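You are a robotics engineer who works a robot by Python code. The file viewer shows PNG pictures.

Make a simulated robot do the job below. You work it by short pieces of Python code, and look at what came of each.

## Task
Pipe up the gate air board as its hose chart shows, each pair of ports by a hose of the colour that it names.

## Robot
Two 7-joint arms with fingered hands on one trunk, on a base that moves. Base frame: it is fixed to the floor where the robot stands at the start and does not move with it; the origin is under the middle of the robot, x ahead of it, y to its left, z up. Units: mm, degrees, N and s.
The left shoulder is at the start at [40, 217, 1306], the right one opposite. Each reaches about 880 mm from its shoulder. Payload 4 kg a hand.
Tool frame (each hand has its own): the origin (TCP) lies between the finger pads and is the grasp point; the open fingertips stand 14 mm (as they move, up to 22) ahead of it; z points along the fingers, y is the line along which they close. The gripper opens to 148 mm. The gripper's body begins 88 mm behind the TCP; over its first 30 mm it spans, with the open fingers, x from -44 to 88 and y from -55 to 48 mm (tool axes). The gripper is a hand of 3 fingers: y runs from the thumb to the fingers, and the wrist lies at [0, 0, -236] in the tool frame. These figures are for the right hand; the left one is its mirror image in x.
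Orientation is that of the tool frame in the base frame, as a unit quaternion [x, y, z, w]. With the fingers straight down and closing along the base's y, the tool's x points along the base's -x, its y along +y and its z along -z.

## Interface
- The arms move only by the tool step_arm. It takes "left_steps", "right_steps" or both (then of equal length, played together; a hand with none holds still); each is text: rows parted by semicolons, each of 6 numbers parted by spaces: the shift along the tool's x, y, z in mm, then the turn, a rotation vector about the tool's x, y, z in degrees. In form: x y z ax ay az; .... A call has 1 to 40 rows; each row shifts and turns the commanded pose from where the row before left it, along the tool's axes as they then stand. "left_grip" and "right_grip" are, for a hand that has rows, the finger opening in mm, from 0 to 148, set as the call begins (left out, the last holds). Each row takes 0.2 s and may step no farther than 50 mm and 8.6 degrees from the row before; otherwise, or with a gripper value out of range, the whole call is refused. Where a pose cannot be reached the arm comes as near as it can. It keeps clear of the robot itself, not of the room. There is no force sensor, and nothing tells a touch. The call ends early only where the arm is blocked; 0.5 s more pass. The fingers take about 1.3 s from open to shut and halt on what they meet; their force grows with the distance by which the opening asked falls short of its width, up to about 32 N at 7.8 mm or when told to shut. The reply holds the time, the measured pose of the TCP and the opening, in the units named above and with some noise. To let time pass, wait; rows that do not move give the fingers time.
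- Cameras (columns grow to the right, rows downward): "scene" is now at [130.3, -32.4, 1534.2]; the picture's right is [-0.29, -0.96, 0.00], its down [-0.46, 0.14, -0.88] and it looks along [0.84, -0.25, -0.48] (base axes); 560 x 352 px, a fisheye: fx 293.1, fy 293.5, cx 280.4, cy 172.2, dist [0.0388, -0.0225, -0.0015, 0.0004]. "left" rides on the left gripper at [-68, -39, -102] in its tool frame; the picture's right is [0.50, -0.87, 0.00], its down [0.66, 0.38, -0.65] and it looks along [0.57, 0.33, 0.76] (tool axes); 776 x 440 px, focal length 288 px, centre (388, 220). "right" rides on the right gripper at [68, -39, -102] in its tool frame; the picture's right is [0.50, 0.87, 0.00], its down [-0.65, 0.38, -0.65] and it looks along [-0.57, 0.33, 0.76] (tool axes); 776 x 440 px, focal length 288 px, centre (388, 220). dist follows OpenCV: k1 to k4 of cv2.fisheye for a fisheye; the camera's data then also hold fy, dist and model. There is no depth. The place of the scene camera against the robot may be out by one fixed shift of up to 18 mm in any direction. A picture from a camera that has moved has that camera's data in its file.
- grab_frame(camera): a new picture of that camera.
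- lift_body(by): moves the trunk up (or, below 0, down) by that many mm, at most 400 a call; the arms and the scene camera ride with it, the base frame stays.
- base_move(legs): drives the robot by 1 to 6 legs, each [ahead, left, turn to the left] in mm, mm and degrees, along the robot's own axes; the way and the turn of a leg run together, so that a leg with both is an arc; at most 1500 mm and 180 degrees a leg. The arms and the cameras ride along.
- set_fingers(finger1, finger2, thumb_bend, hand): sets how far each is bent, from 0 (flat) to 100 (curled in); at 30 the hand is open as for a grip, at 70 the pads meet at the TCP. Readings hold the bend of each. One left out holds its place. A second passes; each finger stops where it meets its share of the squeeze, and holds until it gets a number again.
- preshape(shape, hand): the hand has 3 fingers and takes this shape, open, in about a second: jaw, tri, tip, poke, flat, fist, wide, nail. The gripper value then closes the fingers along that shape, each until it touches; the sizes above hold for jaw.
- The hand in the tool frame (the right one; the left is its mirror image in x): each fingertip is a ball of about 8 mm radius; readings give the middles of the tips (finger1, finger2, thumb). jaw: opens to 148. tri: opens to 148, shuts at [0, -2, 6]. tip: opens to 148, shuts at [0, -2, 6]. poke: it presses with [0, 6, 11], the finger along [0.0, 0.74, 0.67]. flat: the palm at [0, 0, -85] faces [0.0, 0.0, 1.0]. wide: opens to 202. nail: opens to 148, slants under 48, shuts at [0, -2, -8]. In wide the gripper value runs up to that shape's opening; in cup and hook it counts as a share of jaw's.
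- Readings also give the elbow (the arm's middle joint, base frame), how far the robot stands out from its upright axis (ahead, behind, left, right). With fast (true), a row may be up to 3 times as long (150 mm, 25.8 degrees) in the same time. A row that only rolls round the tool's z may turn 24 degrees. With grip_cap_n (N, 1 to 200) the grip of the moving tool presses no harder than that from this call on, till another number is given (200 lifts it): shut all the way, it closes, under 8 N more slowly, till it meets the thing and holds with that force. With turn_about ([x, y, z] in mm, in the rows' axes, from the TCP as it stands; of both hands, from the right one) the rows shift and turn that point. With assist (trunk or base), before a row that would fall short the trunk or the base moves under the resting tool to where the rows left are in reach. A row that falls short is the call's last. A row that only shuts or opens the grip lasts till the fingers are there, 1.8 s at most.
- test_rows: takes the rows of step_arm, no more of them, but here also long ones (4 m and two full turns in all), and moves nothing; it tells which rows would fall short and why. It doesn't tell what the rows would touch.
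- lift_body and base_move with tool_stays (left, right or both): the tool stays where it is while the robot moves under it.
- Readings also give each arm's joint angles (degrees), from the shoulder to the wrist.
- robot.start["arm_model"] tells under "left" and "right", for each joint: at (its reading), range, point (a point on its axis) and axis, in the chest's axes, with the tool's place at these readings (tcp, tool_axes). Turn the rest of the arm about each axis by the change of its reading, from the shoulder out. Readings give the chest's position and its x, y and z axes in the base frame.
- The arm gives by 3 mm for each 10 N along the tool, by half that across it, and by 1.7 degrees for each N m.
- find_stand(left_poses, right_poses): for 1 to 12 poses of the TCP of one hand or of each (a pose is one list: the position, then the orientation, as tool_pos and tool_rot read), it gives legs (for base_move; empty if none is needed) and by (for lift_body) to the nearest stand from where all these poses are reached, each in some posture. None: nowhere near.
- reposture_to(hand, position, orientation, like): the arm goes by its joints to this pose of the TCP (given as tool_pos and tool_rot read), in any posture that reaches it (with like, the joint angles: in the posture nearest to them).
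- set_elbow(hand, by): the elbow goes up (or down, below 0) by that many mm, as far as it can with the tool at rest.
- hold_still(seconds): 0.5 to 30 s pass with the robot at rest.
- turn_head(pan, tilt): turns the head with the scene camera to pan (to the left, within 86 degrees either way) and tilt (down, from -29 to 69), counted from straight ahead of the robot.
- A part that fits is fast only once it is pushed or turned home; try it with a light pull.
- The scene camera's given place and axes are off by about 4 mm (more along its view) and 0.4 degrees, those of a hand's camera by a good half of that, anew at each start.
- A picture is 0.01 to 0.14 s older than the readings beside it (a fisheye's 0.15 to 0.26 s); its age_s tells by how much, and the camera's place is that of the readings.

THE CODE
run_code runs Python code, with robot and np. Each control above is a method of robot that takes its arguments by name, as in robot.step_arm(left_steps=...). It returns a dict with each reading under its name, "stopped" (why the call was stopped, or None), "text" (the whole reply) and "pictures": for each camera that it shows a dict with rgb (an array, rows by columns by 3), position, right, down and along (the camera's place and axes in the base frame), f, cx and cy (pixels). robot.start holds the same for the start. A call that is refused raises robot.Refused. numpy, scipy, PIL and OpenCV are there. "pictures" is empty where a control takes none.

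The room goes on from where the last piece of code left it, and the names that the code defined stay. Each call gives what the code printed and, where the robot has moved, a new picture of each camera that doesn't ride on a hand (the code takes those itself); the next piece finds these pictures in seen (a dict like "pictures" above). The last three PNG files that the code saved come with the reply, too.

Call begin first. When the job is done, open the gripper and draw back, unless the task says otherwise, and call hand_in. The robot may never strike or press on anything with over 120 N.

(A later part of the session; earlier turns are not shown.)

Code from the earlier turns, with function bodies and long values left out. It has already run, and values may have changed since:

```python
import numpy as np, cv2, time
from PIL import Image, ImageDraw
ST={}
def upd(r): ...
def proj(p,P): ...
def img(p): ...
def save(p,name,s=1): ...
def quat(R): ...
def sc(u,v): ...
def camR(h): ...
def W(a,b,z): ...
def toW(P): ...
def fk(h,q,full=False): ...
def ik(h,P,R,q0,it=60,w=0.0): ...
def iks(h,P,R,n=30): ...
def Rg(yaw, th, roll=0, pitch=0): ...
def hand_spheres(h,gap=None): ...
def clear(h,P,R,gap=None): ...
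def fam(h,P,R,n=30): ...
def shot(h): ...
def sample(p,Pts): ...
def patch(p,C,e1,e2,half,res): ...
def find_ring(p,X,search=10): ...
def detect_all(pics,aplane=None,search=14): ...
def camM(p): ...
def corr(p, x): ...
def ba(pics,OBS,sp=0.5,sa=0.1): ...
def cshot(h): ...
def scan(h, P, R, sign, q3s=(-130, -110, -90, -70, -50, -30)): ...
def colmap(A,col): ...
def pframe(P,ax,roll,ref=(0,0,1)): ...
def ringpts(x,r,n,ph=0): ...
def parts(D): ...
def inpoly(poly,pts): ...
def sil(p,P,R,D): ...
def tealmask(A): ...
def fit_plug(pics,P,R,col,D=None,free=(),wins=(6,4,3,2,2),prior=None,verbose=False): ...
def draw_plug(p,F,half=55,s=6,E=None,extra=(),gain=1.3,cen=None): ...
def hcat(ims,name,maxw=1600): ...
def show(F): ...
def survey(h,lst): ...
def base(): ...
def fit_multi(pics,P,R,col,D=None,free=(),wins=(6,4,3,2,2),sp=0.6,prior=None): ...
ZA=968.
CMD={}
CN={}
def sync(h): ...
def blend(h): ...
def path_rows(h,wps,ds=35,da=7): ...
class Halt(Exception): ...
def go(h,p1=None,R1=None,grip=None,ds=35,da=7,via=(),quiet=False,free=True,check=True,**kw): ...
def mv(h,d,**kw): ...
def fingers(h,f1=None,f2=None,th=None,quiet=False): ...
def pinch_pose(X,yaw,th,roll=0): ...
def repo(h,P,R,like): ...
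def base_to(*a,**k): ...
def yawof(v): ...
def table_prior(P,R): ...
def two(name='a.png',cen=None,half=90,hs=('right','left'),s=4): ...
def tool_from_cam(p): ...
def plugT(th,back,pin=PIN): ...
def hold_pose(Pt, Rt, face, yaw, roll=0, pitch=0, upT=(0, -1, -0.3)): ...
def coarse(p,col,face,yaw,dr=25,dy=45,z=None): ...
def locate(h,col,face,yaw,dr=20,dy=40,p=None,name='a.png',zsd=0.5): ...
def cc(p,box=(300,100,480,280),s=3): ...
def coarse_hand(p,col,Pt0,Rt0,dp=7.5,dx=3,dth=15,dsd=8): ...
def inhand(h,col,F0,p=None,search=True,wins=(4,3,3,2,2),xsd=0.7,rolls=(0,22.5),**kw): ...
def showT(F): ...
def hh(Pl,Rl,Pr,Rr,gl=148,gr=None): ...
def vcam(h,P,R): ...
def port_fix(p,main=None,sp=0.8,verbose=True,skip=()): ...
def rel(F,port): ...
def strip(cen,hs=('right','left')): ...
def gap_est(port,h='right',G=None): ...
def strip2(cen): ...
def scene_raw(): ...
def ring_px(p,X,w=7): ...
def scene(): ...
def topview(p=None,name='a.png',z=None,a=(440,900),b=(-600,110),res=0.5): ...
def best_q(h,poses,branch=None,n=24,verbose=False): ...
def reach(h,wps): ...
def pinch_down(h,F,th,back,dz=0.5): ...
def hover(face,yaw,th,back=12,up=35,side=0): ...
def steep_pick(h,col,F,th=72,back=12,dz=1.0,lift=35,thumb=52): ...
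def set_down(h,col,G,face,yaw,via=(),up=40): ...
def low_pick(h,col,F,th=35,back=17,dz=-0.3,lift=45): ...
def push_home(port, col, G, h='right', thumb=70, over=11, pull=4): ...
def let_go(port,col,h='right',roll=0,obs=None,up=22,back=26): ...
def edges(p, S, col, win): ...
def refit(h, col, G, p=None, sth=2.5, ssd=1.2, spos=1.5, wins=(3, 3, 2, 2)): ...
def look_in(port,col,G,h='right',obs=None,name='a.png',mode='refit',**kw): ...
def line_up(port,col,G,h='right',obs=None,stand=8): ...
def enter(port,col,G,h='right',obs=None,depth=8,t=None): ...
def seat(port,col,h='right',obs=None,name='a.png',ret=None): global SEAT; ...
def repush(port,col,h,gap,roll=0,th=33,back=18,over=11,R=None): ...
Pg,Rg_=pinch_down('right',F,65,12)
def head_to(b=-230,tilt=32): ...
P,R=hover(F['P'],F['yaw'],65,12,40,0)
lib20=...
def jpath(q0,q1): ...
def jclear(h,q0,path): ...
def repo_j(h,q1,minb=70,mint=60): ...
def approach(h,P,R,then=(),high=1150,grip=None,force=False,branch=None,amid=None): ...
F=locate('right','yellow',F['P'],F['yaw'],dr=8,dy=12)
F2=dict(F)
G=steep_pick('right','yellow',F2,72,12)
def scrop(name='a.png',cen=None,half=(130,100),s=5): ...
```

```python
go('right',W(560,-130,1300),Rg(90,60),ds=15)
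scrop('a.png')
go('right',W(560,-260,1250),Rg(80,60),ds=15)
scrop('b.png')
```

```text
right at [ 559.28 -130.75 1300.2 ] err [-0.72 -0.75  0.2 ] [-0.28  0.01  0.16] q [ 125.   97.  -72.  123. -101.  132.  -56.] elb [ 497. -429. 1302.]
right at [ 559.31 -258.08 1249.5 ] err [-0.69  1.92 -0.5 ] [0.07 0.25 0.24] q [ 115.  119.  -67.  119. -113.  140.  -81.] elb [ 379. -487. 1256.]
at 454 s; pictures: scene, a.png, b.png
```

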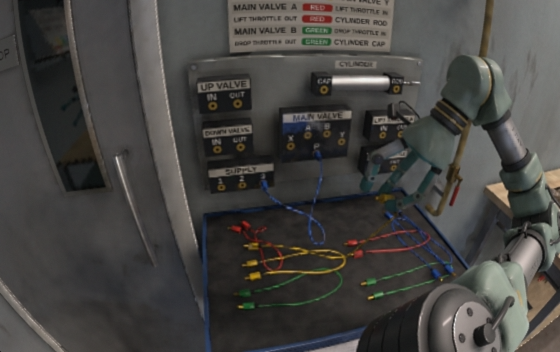

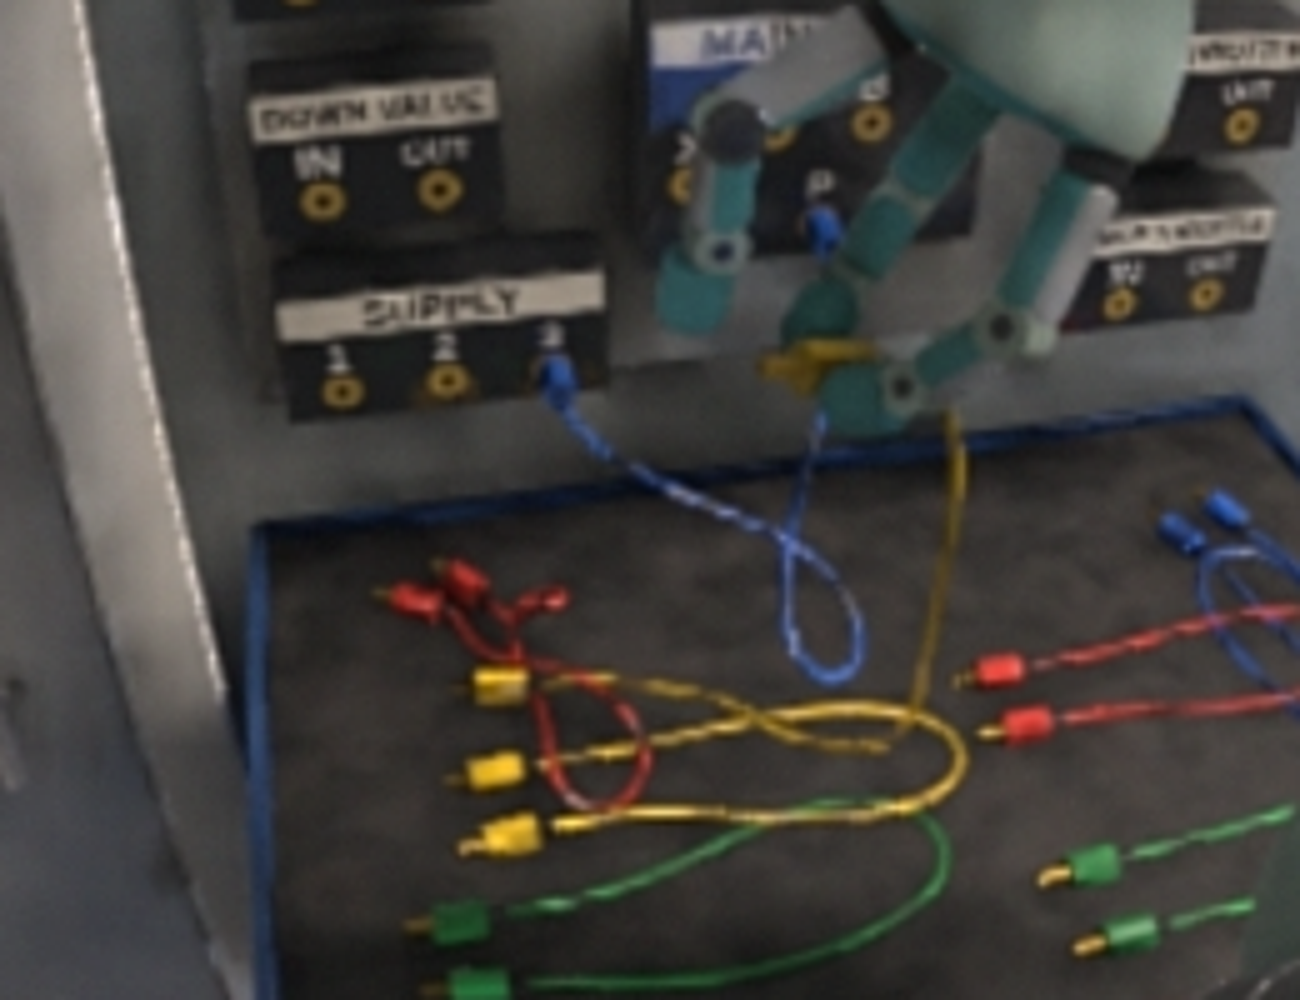

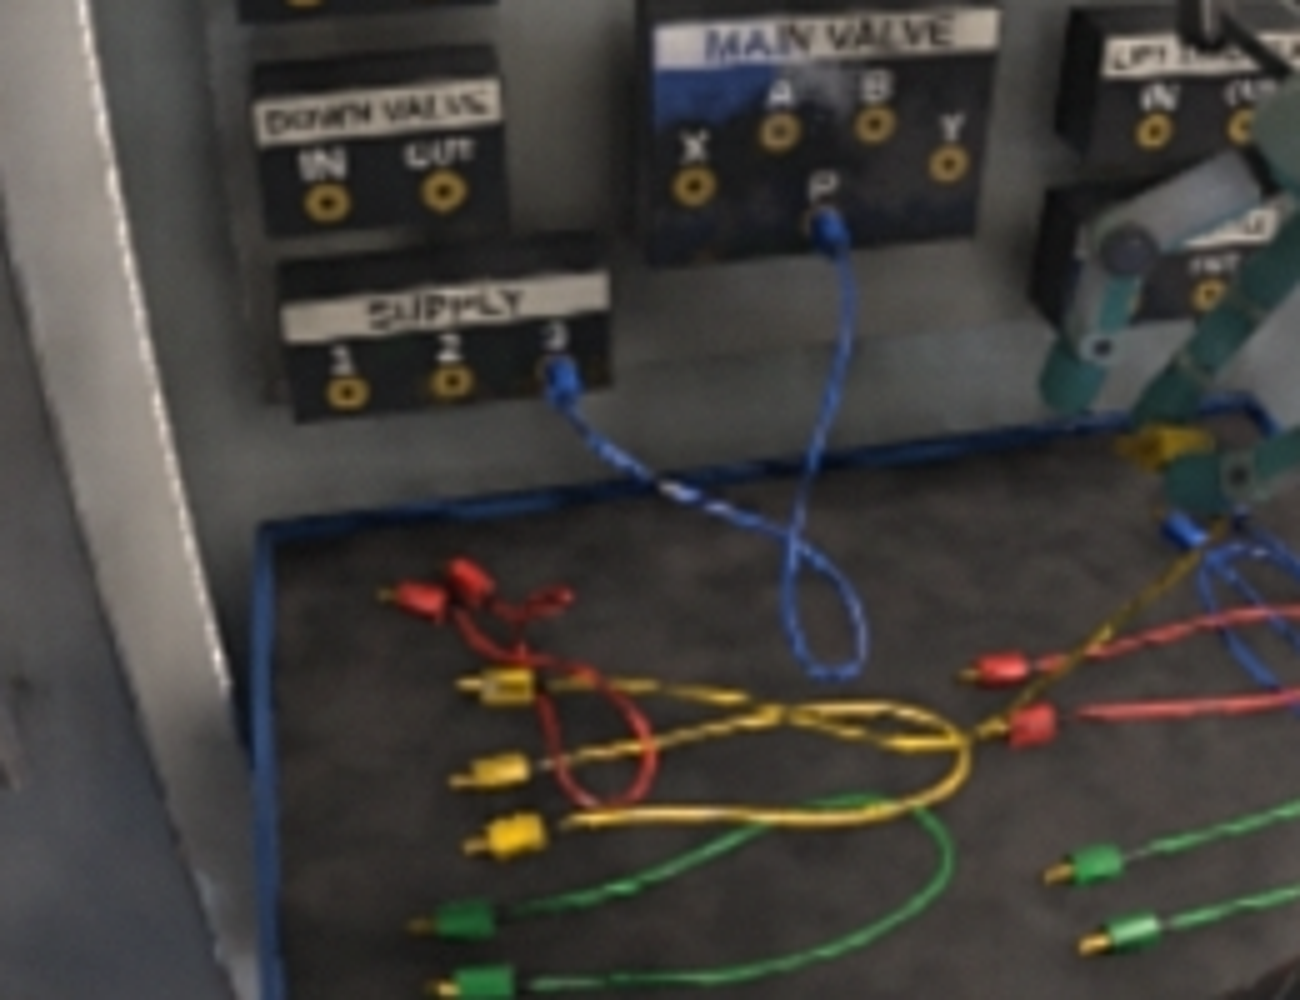

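```python
go('right',W(530,-340,1330),Rg(70,50),ds=12)
scrop('a.png')
```

```text
right at [ 529.02 -341.03 1330.  ] err [-0.98 -1.03 -0.  ] [ 0.09 -0.06 -0.27] q [  98.  129.  -45.  104. -104.  142.  -88.] elb [ 301. -508. 1294.]
at 461 s; pictures: scene, a.png
```

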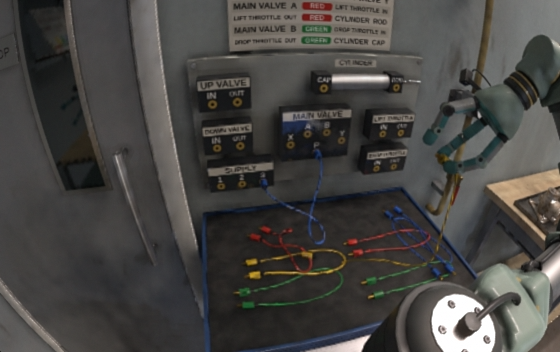

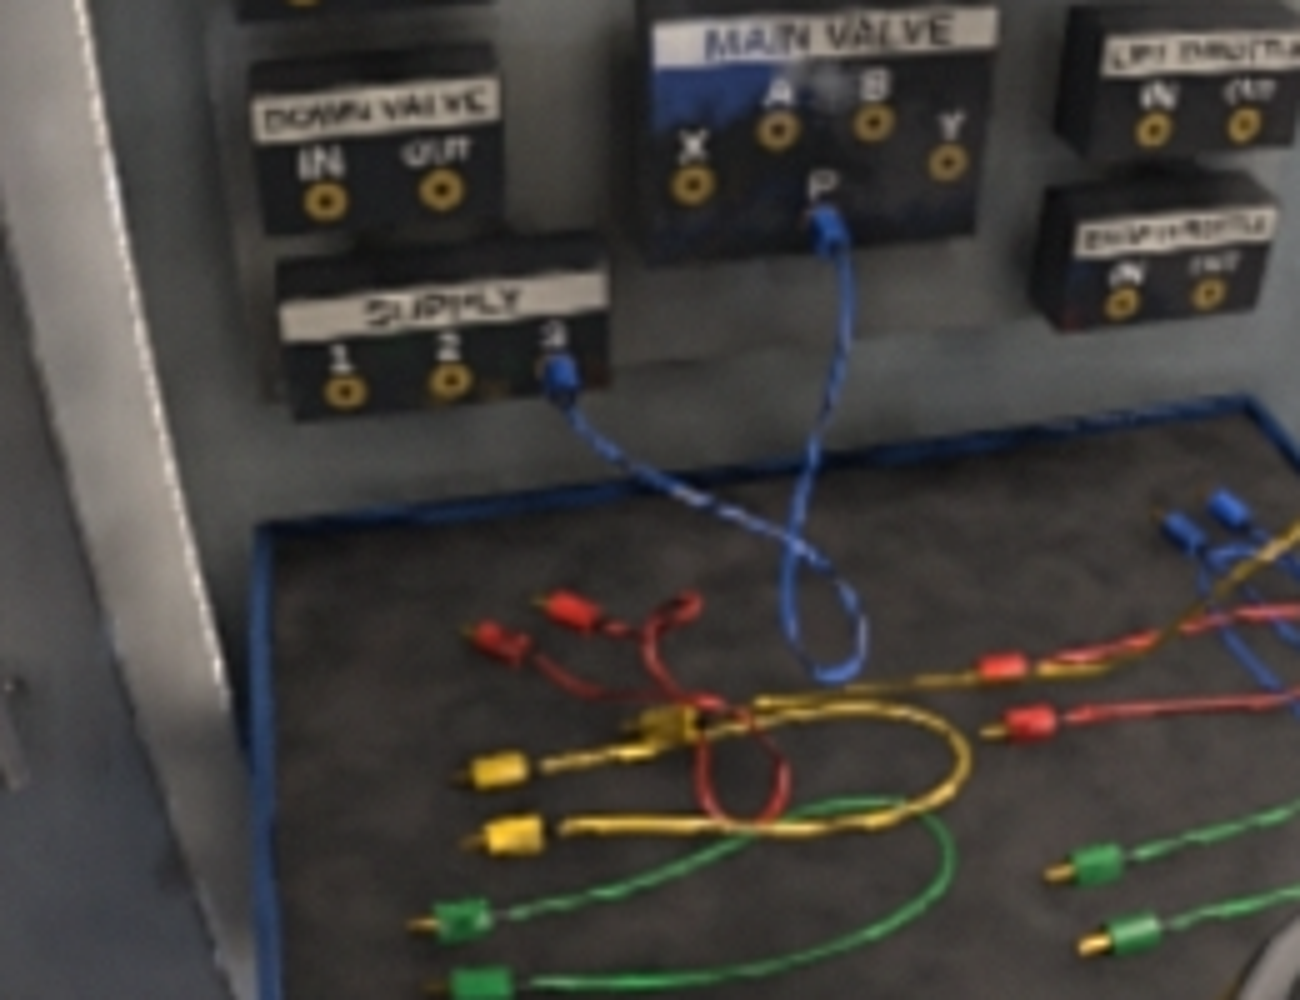

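```python
go('right',W(560,-250,1300),Rg(70,55),ds=20)
base_to(95,0,10,tool_stays='right')
head_to()
go('right',W(500,-130,1330),Rg(60,50),ds=15)
scrop('a.png',cen=W(700,-150,1060),half=(150,120),s=4)
go('right',W(490,-130,1450),Rg(50,35),ds=12)
scrop('b.png',cen=W(700,-150,1060),half=(150,120),s=4)
```

```text
right at [ 559.05 -248.51 1300.8 ] err [-0.95  1.49  0.8 ] [ 0.08 -0.16 -0.3 ] q [ 108.  117.  -52.  118. -105.  135.  -63.] elb [ 380. -489. 1272.]
base [97.64 -0.96  9.68] None
right at [ 498.89 -129.33 1328.9 ] err [-1.11  0.67 -1.1 ] [-0.19 -0.15  0.1 ] q [106.  66. -57. 132. -98.  99.  -6.] elb [ 389. -497. 1362.]
right at [ 488.43 -128.99 1449.6 ] err [-1.57  1.01 -0.4 ] [ 0.07 -0.05  0.14] q [ 117.   63.  -50.  128. -101.  101.    7.] elb [ 379. -494. 1406.]
at 479 s; pictures: scene, a.png, b.png
```

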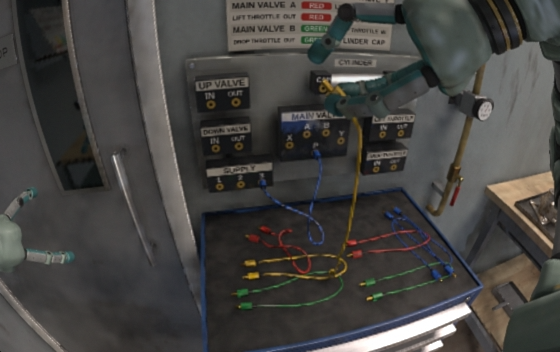

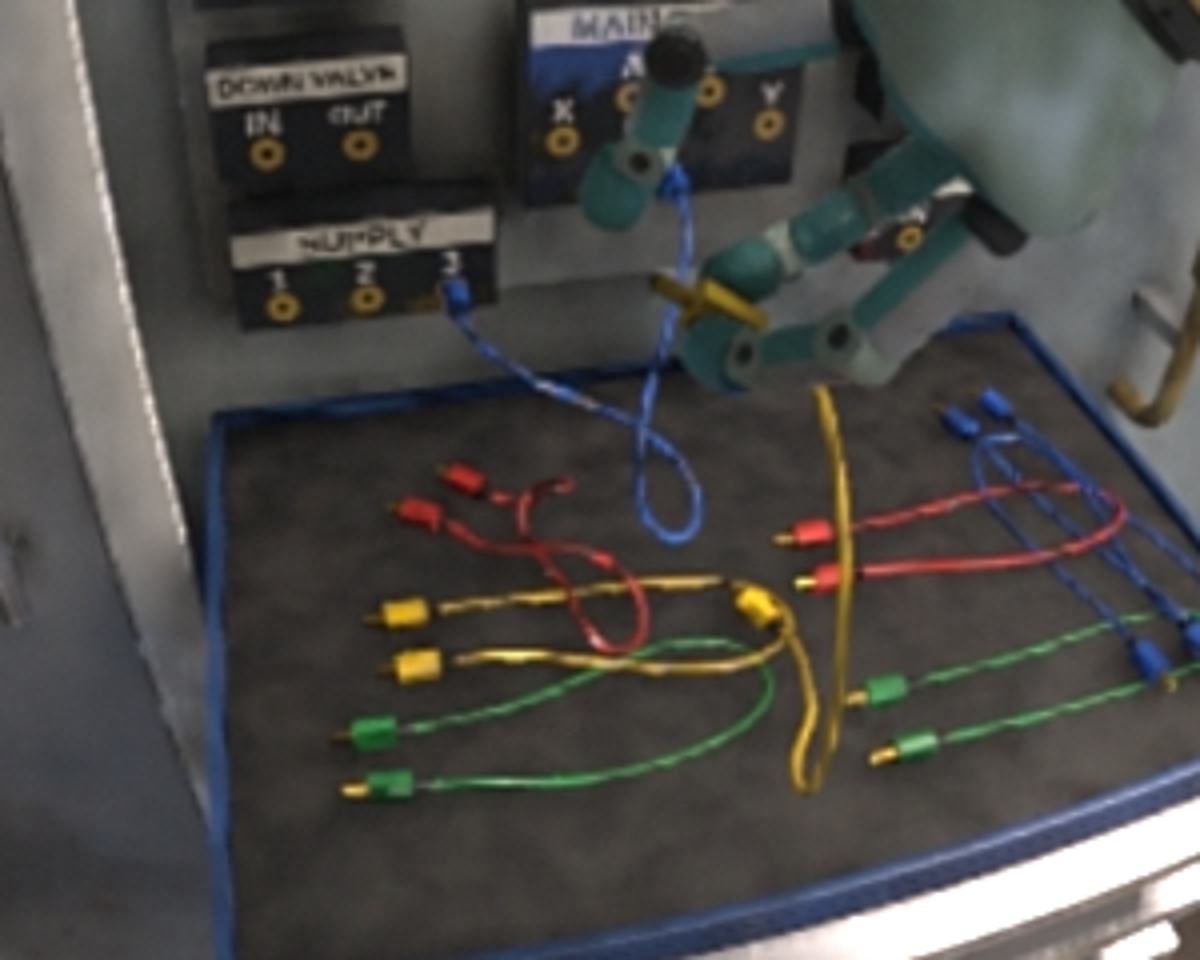

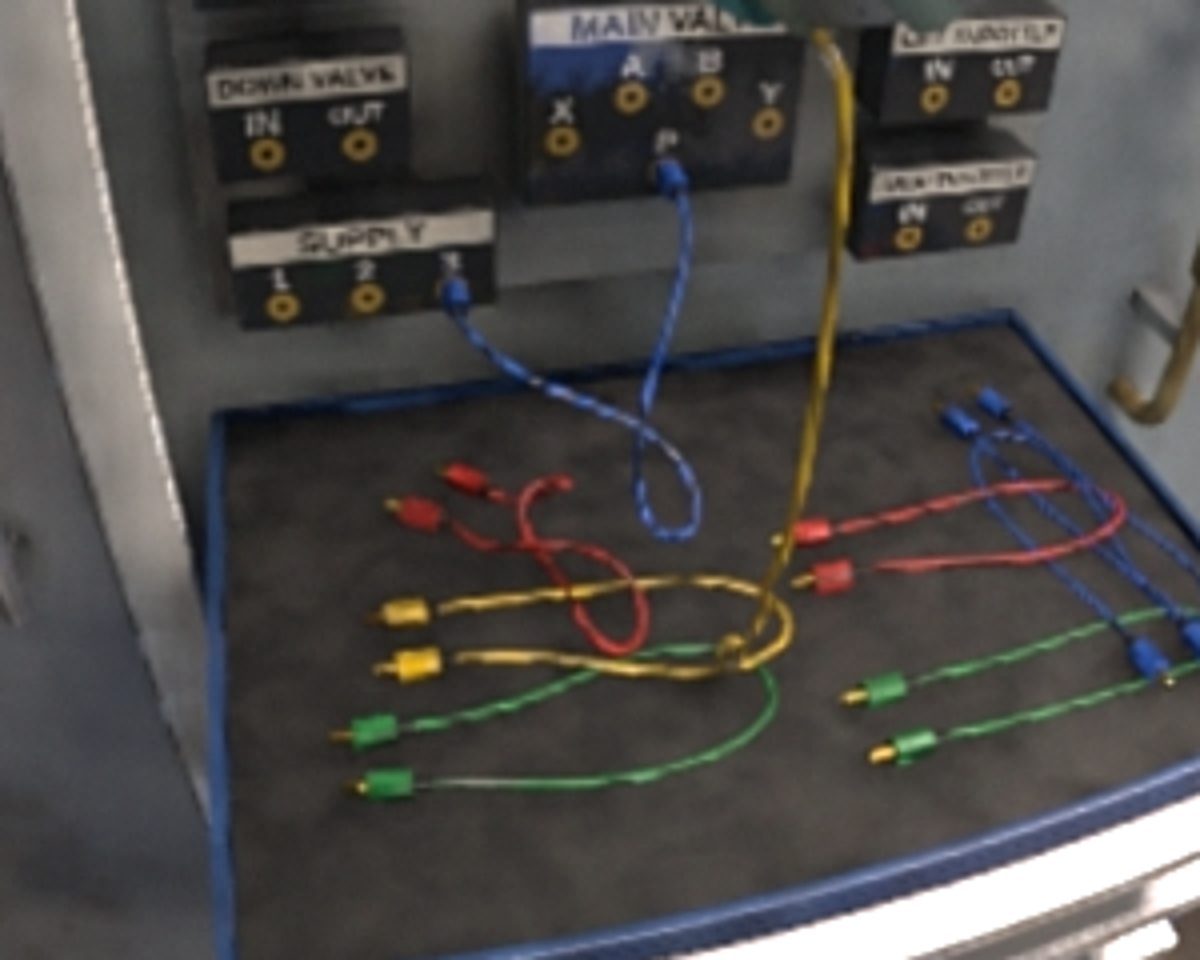

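```python
go('right',W(560,-250,1510),Rg(50,35),ds=15)
go('right',W(600,-370,1510),Rg(50,35),ds=12)
upd(robot.hold_still(seconds=1.5))
scrop('a.png',cen=W(650,-330,1150),half=(130,130),s=4)
p,G=inhand('right','yellow',(G['Pt'],G['Rt']),dp=4,dth=25); showT(G); draw_plug(p,G,70,4,G['E'][0]).save('b.png')
```

```text
right at [ 560.1  -251.19 1510.3 ] err [ 0.1  -1.19  0.3 ] [ 0.2   0.23 -0.2 ] q [ 122.   68.  -56.   98. -103.  114.  -30.] elb [ 353. -511. 1403.]
right at [ 599.16 -369.04 1509.6 ] err [-0.84  0.96 -0.4 ] [ 0.21  0.12 -0.28] q [ 128.   71.  -64.   75. -110.  126.  -61.] elb [ 332. -523. 1402.]
   in tool: face [-4.62 -3.84  8.91] tip [ -7.89 -17.28  11.04] theta 81.0 side -13.5 pinch [-9.06 -0.49  1.69] n 60 44 med 0.12 sd [0.11 0.34 0.29 1.05 0.51 0.87]
at 492 s; pictures: scene, a.png, b.png
```

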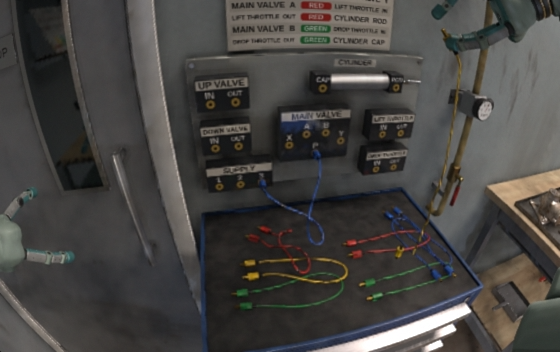

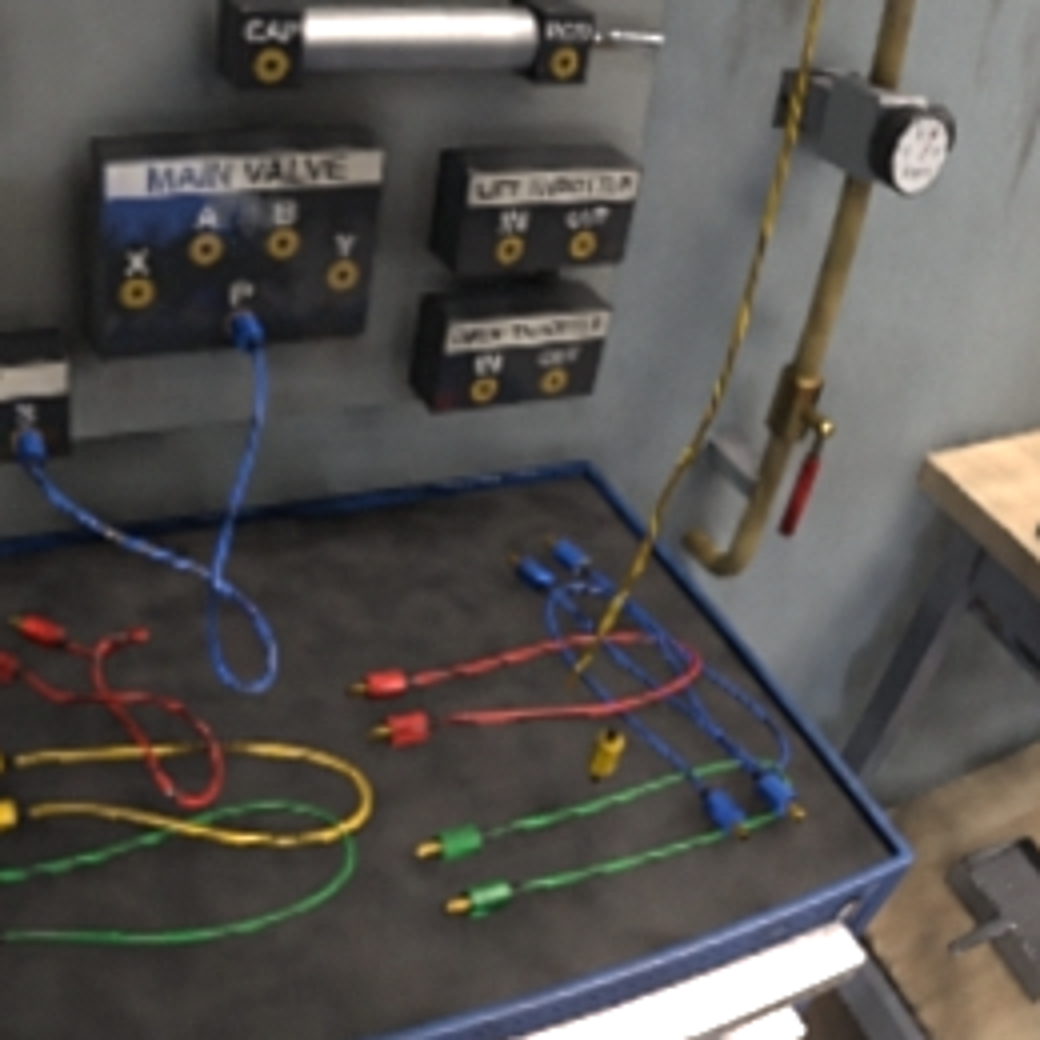

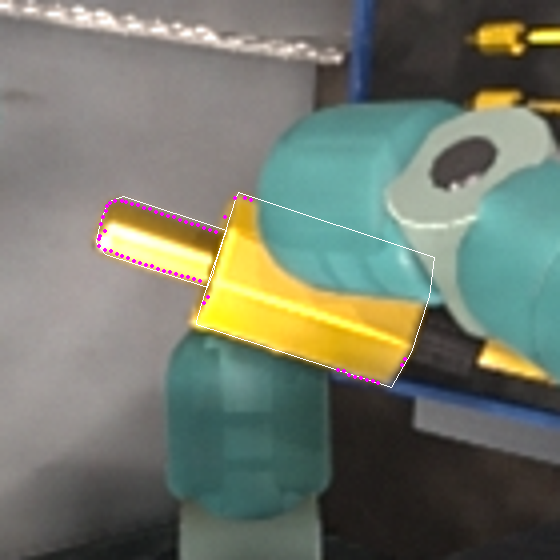

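```python
Pd,Rd=hold_pose(G['Pt'],G['Rt'],W(522,10,ZA+1.5),92,upT=(0,-0.3,-1))
via=[(W(570,-280,1440),Rg(55,40)),(W(540,-120,1290),Rg(70,58)),(W(525,-30,1110),Rd)]
set_down('right','yellow',G,W(522,10,ZA),92,via=via)
F=locate('right','yellow',W(522,10,ZA),92,dy=60,name='b.png')
topview();
```

```text
right at [ 527.64    3.7  1016.9 ] err [ 2.4  -0.29 -0.89] [-0.15  0.02 -0.29] q [  85.   31.  -93.  120. -130.   94.   -7.] elb [ 520. -314. 1271.]
   in tool: face [-4.83 -4.29  8.61] tip [ -7.51 -17.96  10.02] theta 84.1 side -11.0 pinch [-9.26  0.01  1.78] n 70 42 med 0.11 sd [0.16 0.05 0.27 1.34 0.56 0.58]
score 1.57 face [526.28  12.05 967.88] yaw 109.7 pitch 0.1 n 94 36 med 0.20 inl 0.97 sd [0.09 0.07 0.16 1.01 0.42 0.32]
at 507 s; pictures: scene, b.png, a.png
```

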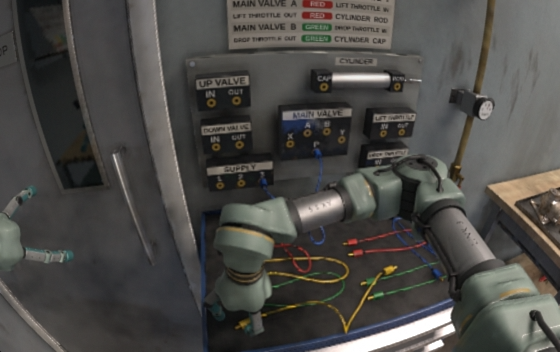

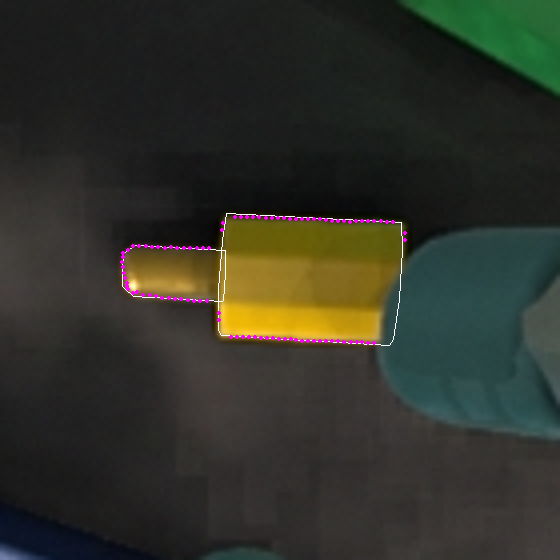

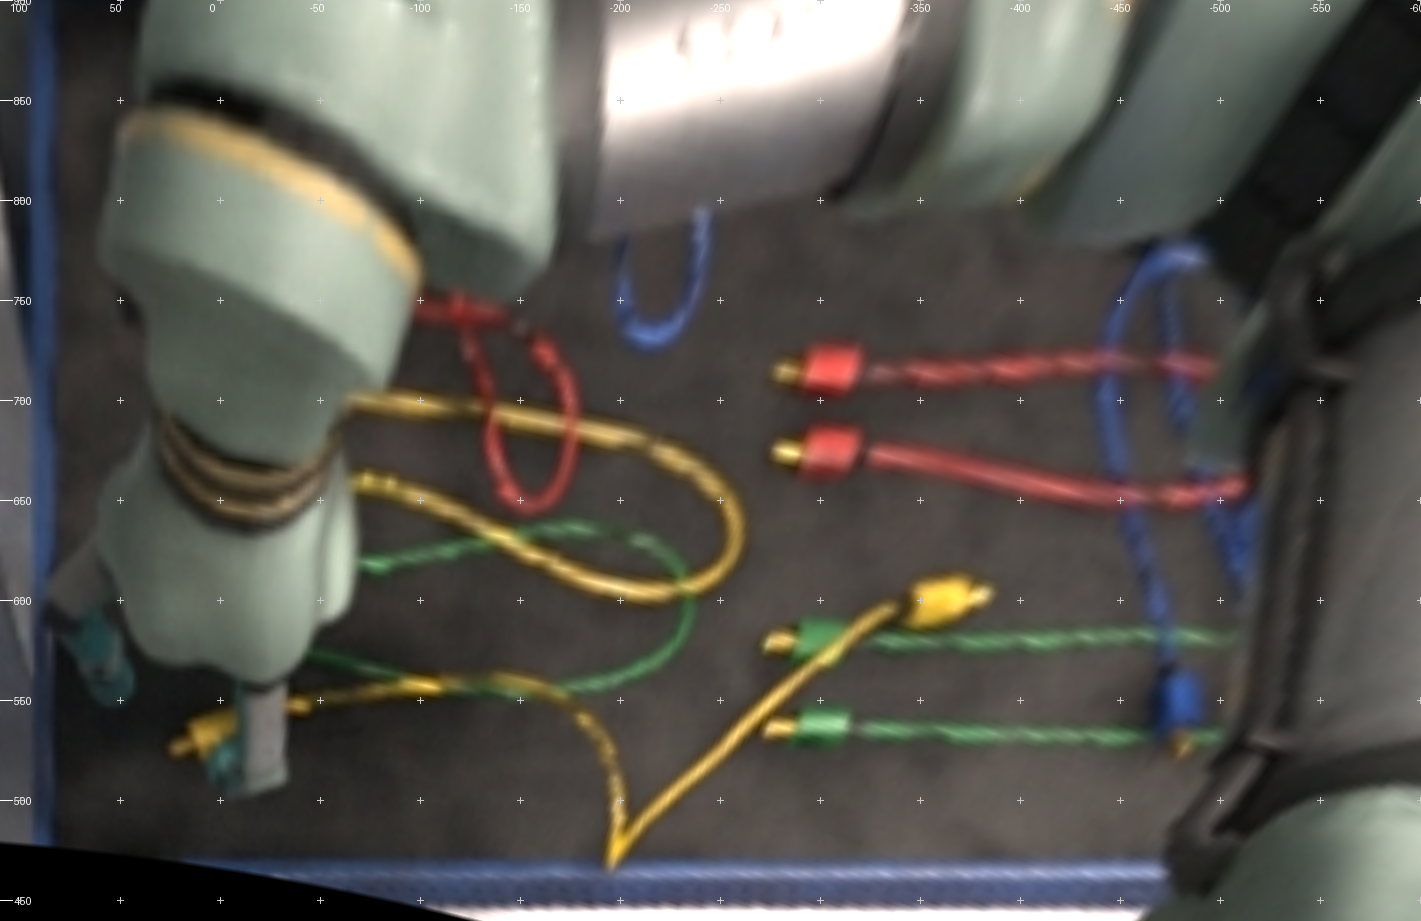

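```python
G=steep_pick('right','yellow',F,75,12,lift=15)
set_down('right','yellow',G,W(518,52,ZA),106,up=15)
F=locate('right','yellow',W(518,52,ZA),108,dy=30,name='b.png')
Pg,Rg_=pinch_down('right',F,35,17)
S=hand_spheres('right',26); print(toW(S[:,:3]@Rg_.T+Pg)[[0,1,6,7]])
print(reach('right',[hover(F['P'],F['yaw'],35,17,35),(Pg,Rg_)]))
```

```text
right at [528.73   8.68 978.5 ] err [ 1.62 -1.06  0.73] [ 0.06  0.03 -0.18] q [  81.   33.  -96.  113. -119.   82.  -44.] elb [ 517. -325. 1244.]
right bend [66.0, 67.0, 52.0] tips [[13.7, 6.0, 7.6], [-13.0, 6.7, 6.2], [0.1, -40.8, 5.5]]
   in tool: face [-0.4  -2.3   9.91] tip [ -1.27 -15.66  14.  ] theta 73.0 side -3.5 pinch [-9.18 -0.15  0.36] n 80 46 med 0.17 sd [0.16 0.12 0.33 5.   0.34 0.86]
right at [518.46  47.88 991.7 ] err [-1.04  0.77 -1.6 ] [-0.05  0.09  0.23] q [  80.   29.  -93.  113. -122.   82.  -32.] elb [ 522. -300. 1243.]
   in tool: face [ 0.06 -2.55  9.17] tip [ -0.38 -16.15  12.46] theta 76.4 side -1.8 pinch [-9.19  0.02  0.1 ] n 75 44 med 0.09 sd [0.15 0.08 0.28 3.18 0.99 0.33]
score 1.36 face [517.71  49.27 968.01] yaw 111.8 pitch 0.1 n 79 37 med 0.11 inl 0.94 sd [0.08 0.08 0.16 1.86 0.47 0.28]
[[540.7   40.78 969.32]
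 [559.01  31.69 970.38]
 [506.92  27.27 969.32]
 [499.93   8.05 970.38]]
every row is in reach
right fingertips at the last pose, as now bent (base frame): [[524.0, 156.0, 967.0], [486.0, 131.0, 967.0], [487.0, 170.0, 1012.0]]
at 519 s; pictures: scene, b.png
```

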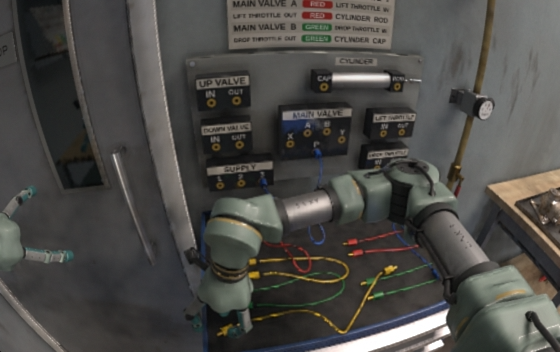

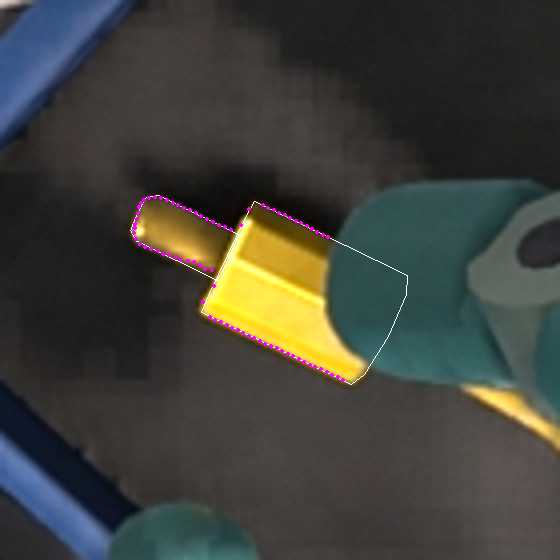

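```python
P,R=hover(F['P'],F['yaw'],35,17,35,6)
go('right',P,R,via=[(P+[0,0,20],R)])
F=locate('right','yellow',F['P'],F['yaw'],dr=6,dy=12,name=None)
G1,G=low_pick('right','yellow',F)
```

```text
right at [ 517.08   32.21 1014.7 ] err [-0.75 -0.61 -1.16] [ 0.12 -0.13  0.16] q [ 59.  44. -74. 106. -85.  63. -76.] elb [ 452. -395. 1167.]
score 0.52 face [519.25  49.48 967.98] yaw 112.4 pitch -0.2 n 31 11 med 0.10 inl 1.00 sd [0.15 0.1  0.16 1.94 0.45 0.34]
score 1.48 face [517.55  48.97 967.97] yaw 112.5 pitch -0.5 n 65 27 med 0.13 inl 1.00 sd [0.15 0.07 0.16 1.5  0.4  0.3 ]
right at [523.23  35.06 981.8 ] err [-0.66 -0.    0.74] [ 0.02 -0.1  -0.15] q [ 57.  42. -74. 101. -84.  63. -82.] elb [ 455. -387. 1148.]
right bend [65.0, 71.0, 56.0] tips [[16.2, 6.6, 6.1], [-7.4, -0.8, 2.6], [0.0, -34.3, 5.6]]
   in tool: face [ 4.81 -3.11 20.37] tip [  6.46 -12.08  30.99] theta 40.2 side 6.8 pinch [-15.83  -1.28   5.66] n 75 31 med 0.22 sd [0.43 0.15 0.46 1.48 0.54 0.42]
right bend [65.0, 71.0, 62.0] tips [[17.2, 5.9, 5.7], [-8.4, -0.2, 3.5], [0.0, -23.2, 5.8]]
   in tool: face [ 5.46 -3.45 19.19] tip [  7.05 -12.28  29.94] theta 39.4 side 6.5 pinch [-15.3   -0.37   4.43] n 74 31 med 0.19 sd [0.38 0.13 0.42 1.46 0.64 0.48]
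at 530 s; pictures: scene, b.png
```

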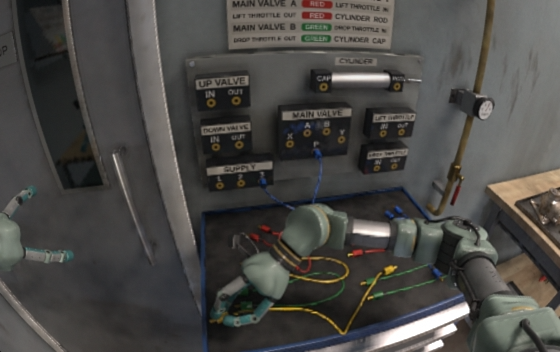

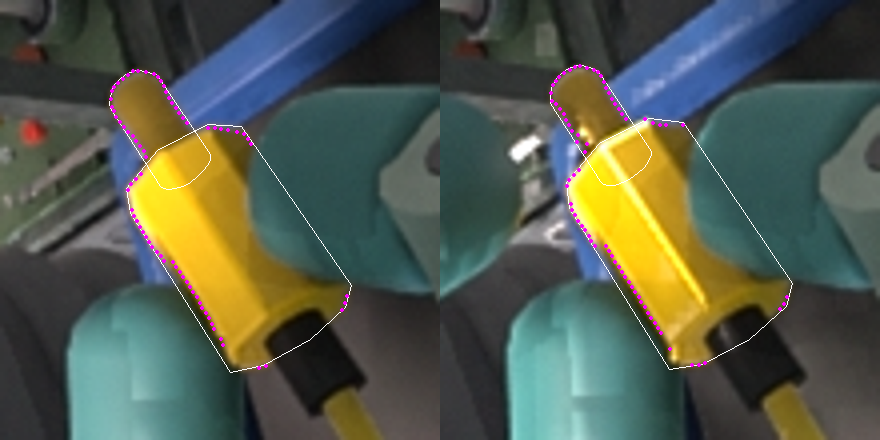

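```python
lib21=r'''
def put_back(h,G,face,yaw):
    f=np.array(face,float); f[2]=ZA+2
    P,R=hold_pose(G['Pt'],G['Rt'],f,yaw)
    go(h,P+[0,0,12],R,ds=10,quiet=True); go(h,P,R,ds=5,free=False,quiet=True)
    fingers(h,61,61,57,quiet=True); mv(h,(0,0,16),ds=8,quiet=True)
def low_pick(h,col,F,th=38,back=18,dz=0.6,lift=40,press=2.0):
    fingers(h,62,62,57,quiet=True)
    P,R=pinch_down(h,F,th,back,dz)
    go(h,P+[0,0,14],R,ds=12,quiet=True)
    try:
        p=cshot(h); F2=locate(h,col,F['P'],F['yaw'],dr=4.5,dy=6,p=p,name=None)
        if F2['n']>35 and np.linalg.norm(F2['P']-F['P'])<5:
            F=dict(F2); Pw,Rw=tool_from_cam(p); off=CMD[h][0]-Pw; off[2]=0; F['P']=F['P']+0.5*off
            P,R=pinch_down(h,F,th,back,dz)
    except Halt: pass
    go(h,P,R,ds=4,free=False)
    fingers(h,65,65)
    mv(h,(0,0,-press),ds=4,free=False)
    fingers(h,68,68)
    fingers(h,75,75)
    mv(h,(0,0,lift),ds=9,quiet=True)
    fingers(h,th=62,quiet=True)
    tips=np.array(ST[h+'_fingertips']); mid=(tips[0]+tips[1])/2
    p,G=inhand(h,col,plugT(th,back-1.5,mid+[0,1.5,1]),dp=5); showT(G)
    if G is None: save(p,'b.png',1.5); raise Halt('no in-hand fit')
    draw_plug(p,G,60,4,G['E'][0]).save('b.png')
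    return G
'''
open('lib21.py','w').write(lib21); exec(lib21)
put_back('right',G,F['P'],F['yaw'])
F=locate('right','yellow',F['P'],F['yaw'],dr=8,dy=18,name=None)
G=low_pick('right','yellow',F)
```

```text
score 1.55 face [515.15  44.6  967.86] yaw 115.6 pitch -0.7 n 68 28 med 0.13 inl 0.97 sd [0.16 0.07 0.16 1.44 0.41 0.34]
score 1.52 face [512.9   47.   967.94] yaw 115.1 pitch -0.6 n 66 27 med 0.12 inl 0.98 sd [0.15 0.06 0.16 1.61 0.4  0.31]
right at [520.57  33.19 981.5 ] err [0.58 0.79 0.14] [0.13 0.18 0.28] q [ 59.  42. -76. 100. -86.  66. -82.] elb [ 464. -382. 1157.]
right bend [65.0, 66.0, 56.0] tips [[14.9, 10.1, 5.4], [-13.9, 8.0, 5.2], [0.0, -34.2, 6.2]]
right at [519.92  32.1  979.7 ] err [-0.07 -0.29  0.34] [0.24 0.13 0.11] q [ 59.  42. -76. 100. -86.  66. -82.] elb [ 458. -380. 1152.]
right bend [69.0, 63.0, 56.0] tips [[9.0, 4.4, 6.4], [-17.7, 5.1, 9.7], [0.0, -34.2, 6.2]]
right bend [71.0, 64.0, 56.0] tips [[9.0, 0.0, 3.7], [-16.7, 5.3, 8.5], [0.0, -34.2, 6.2]]
   in tool: face [-1.87 -6.62 20.6 ] tip [ -0.76 -15.16  31.64] theta 37.7 side 4.5 pinch [-17.29   0.98   1.47] n 46 20 med 0.13 sd [0.3  0.09 0.28 4.53 0.62 0.28]
at 547 s; pictures: scene, b.png
```

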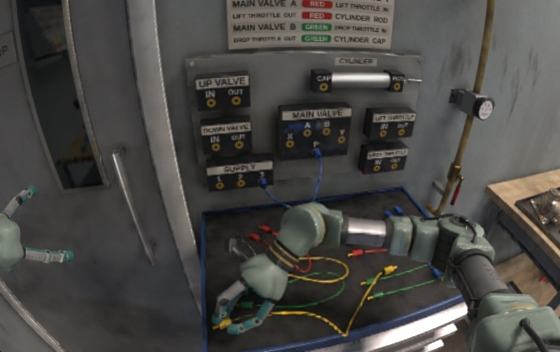

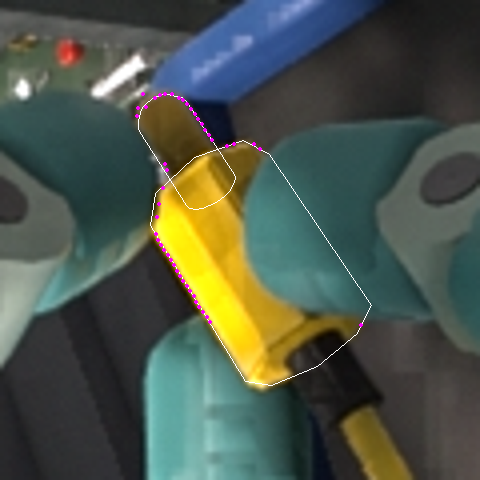

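```python
for f1 in(69,67.5):
    fingers('right',f1=f1)
    tips=np.array(ST['right_fingertips']); mid=(tips[0]+tips[1])/2
    p,G=inhand('right','yellow',plugT(38,16.5,mid+[0,1.,1]),dp=4); showT(G)
draw_plug(p,G,60,4,G['E'][0]).save('b.png')
```

```text
right bend [69.0, 64.0, 62.0] tips [[9.0, 5.5, 6.5], [-16.4, 4.6, 8.5], [-0.6, -22.7, 5.8]]
   no fit
right bend [67.0, 64.0, 62.0] tips [[11.2, 7.1, 6.7], [-16.4, 4.6, 8.5], [-0.6, -22.7, 5.8]]
   no fit
Traceback (most recent call last):
  File "code84", line 6, in <module>
    draw_plug(p,G,60,4,G['E'][0]).save('b.png')
                       ~^^^^^
TypeError: 'NoneType' object is not subscriptable
at 550 s; pictures: scene
```

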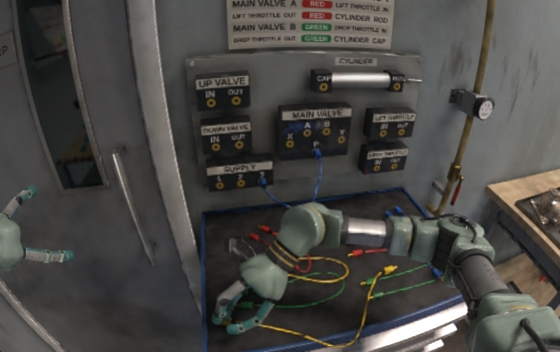

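```python
save(p,'a.png',2)
upd(robot.hold_still(seconds=1)); print(ST['right_fingertips'])
fingers('right',60,60,55)
p=cshot('right'); save(p,'b.png',2)
```

```text
[[11.2, 7.1, 6.7], [-16.4, 4.6, 8.5], [-0.6, -22.7, 5.8]]
right bend [60.0, 60.0, 55.0] tips [[22.6, 13.0, 5.9], [-22.5, 13.3, 5.5], [-0.8, -34.5, 6.2]]
at 553 s; pictures: scene, a.png, b.png
```

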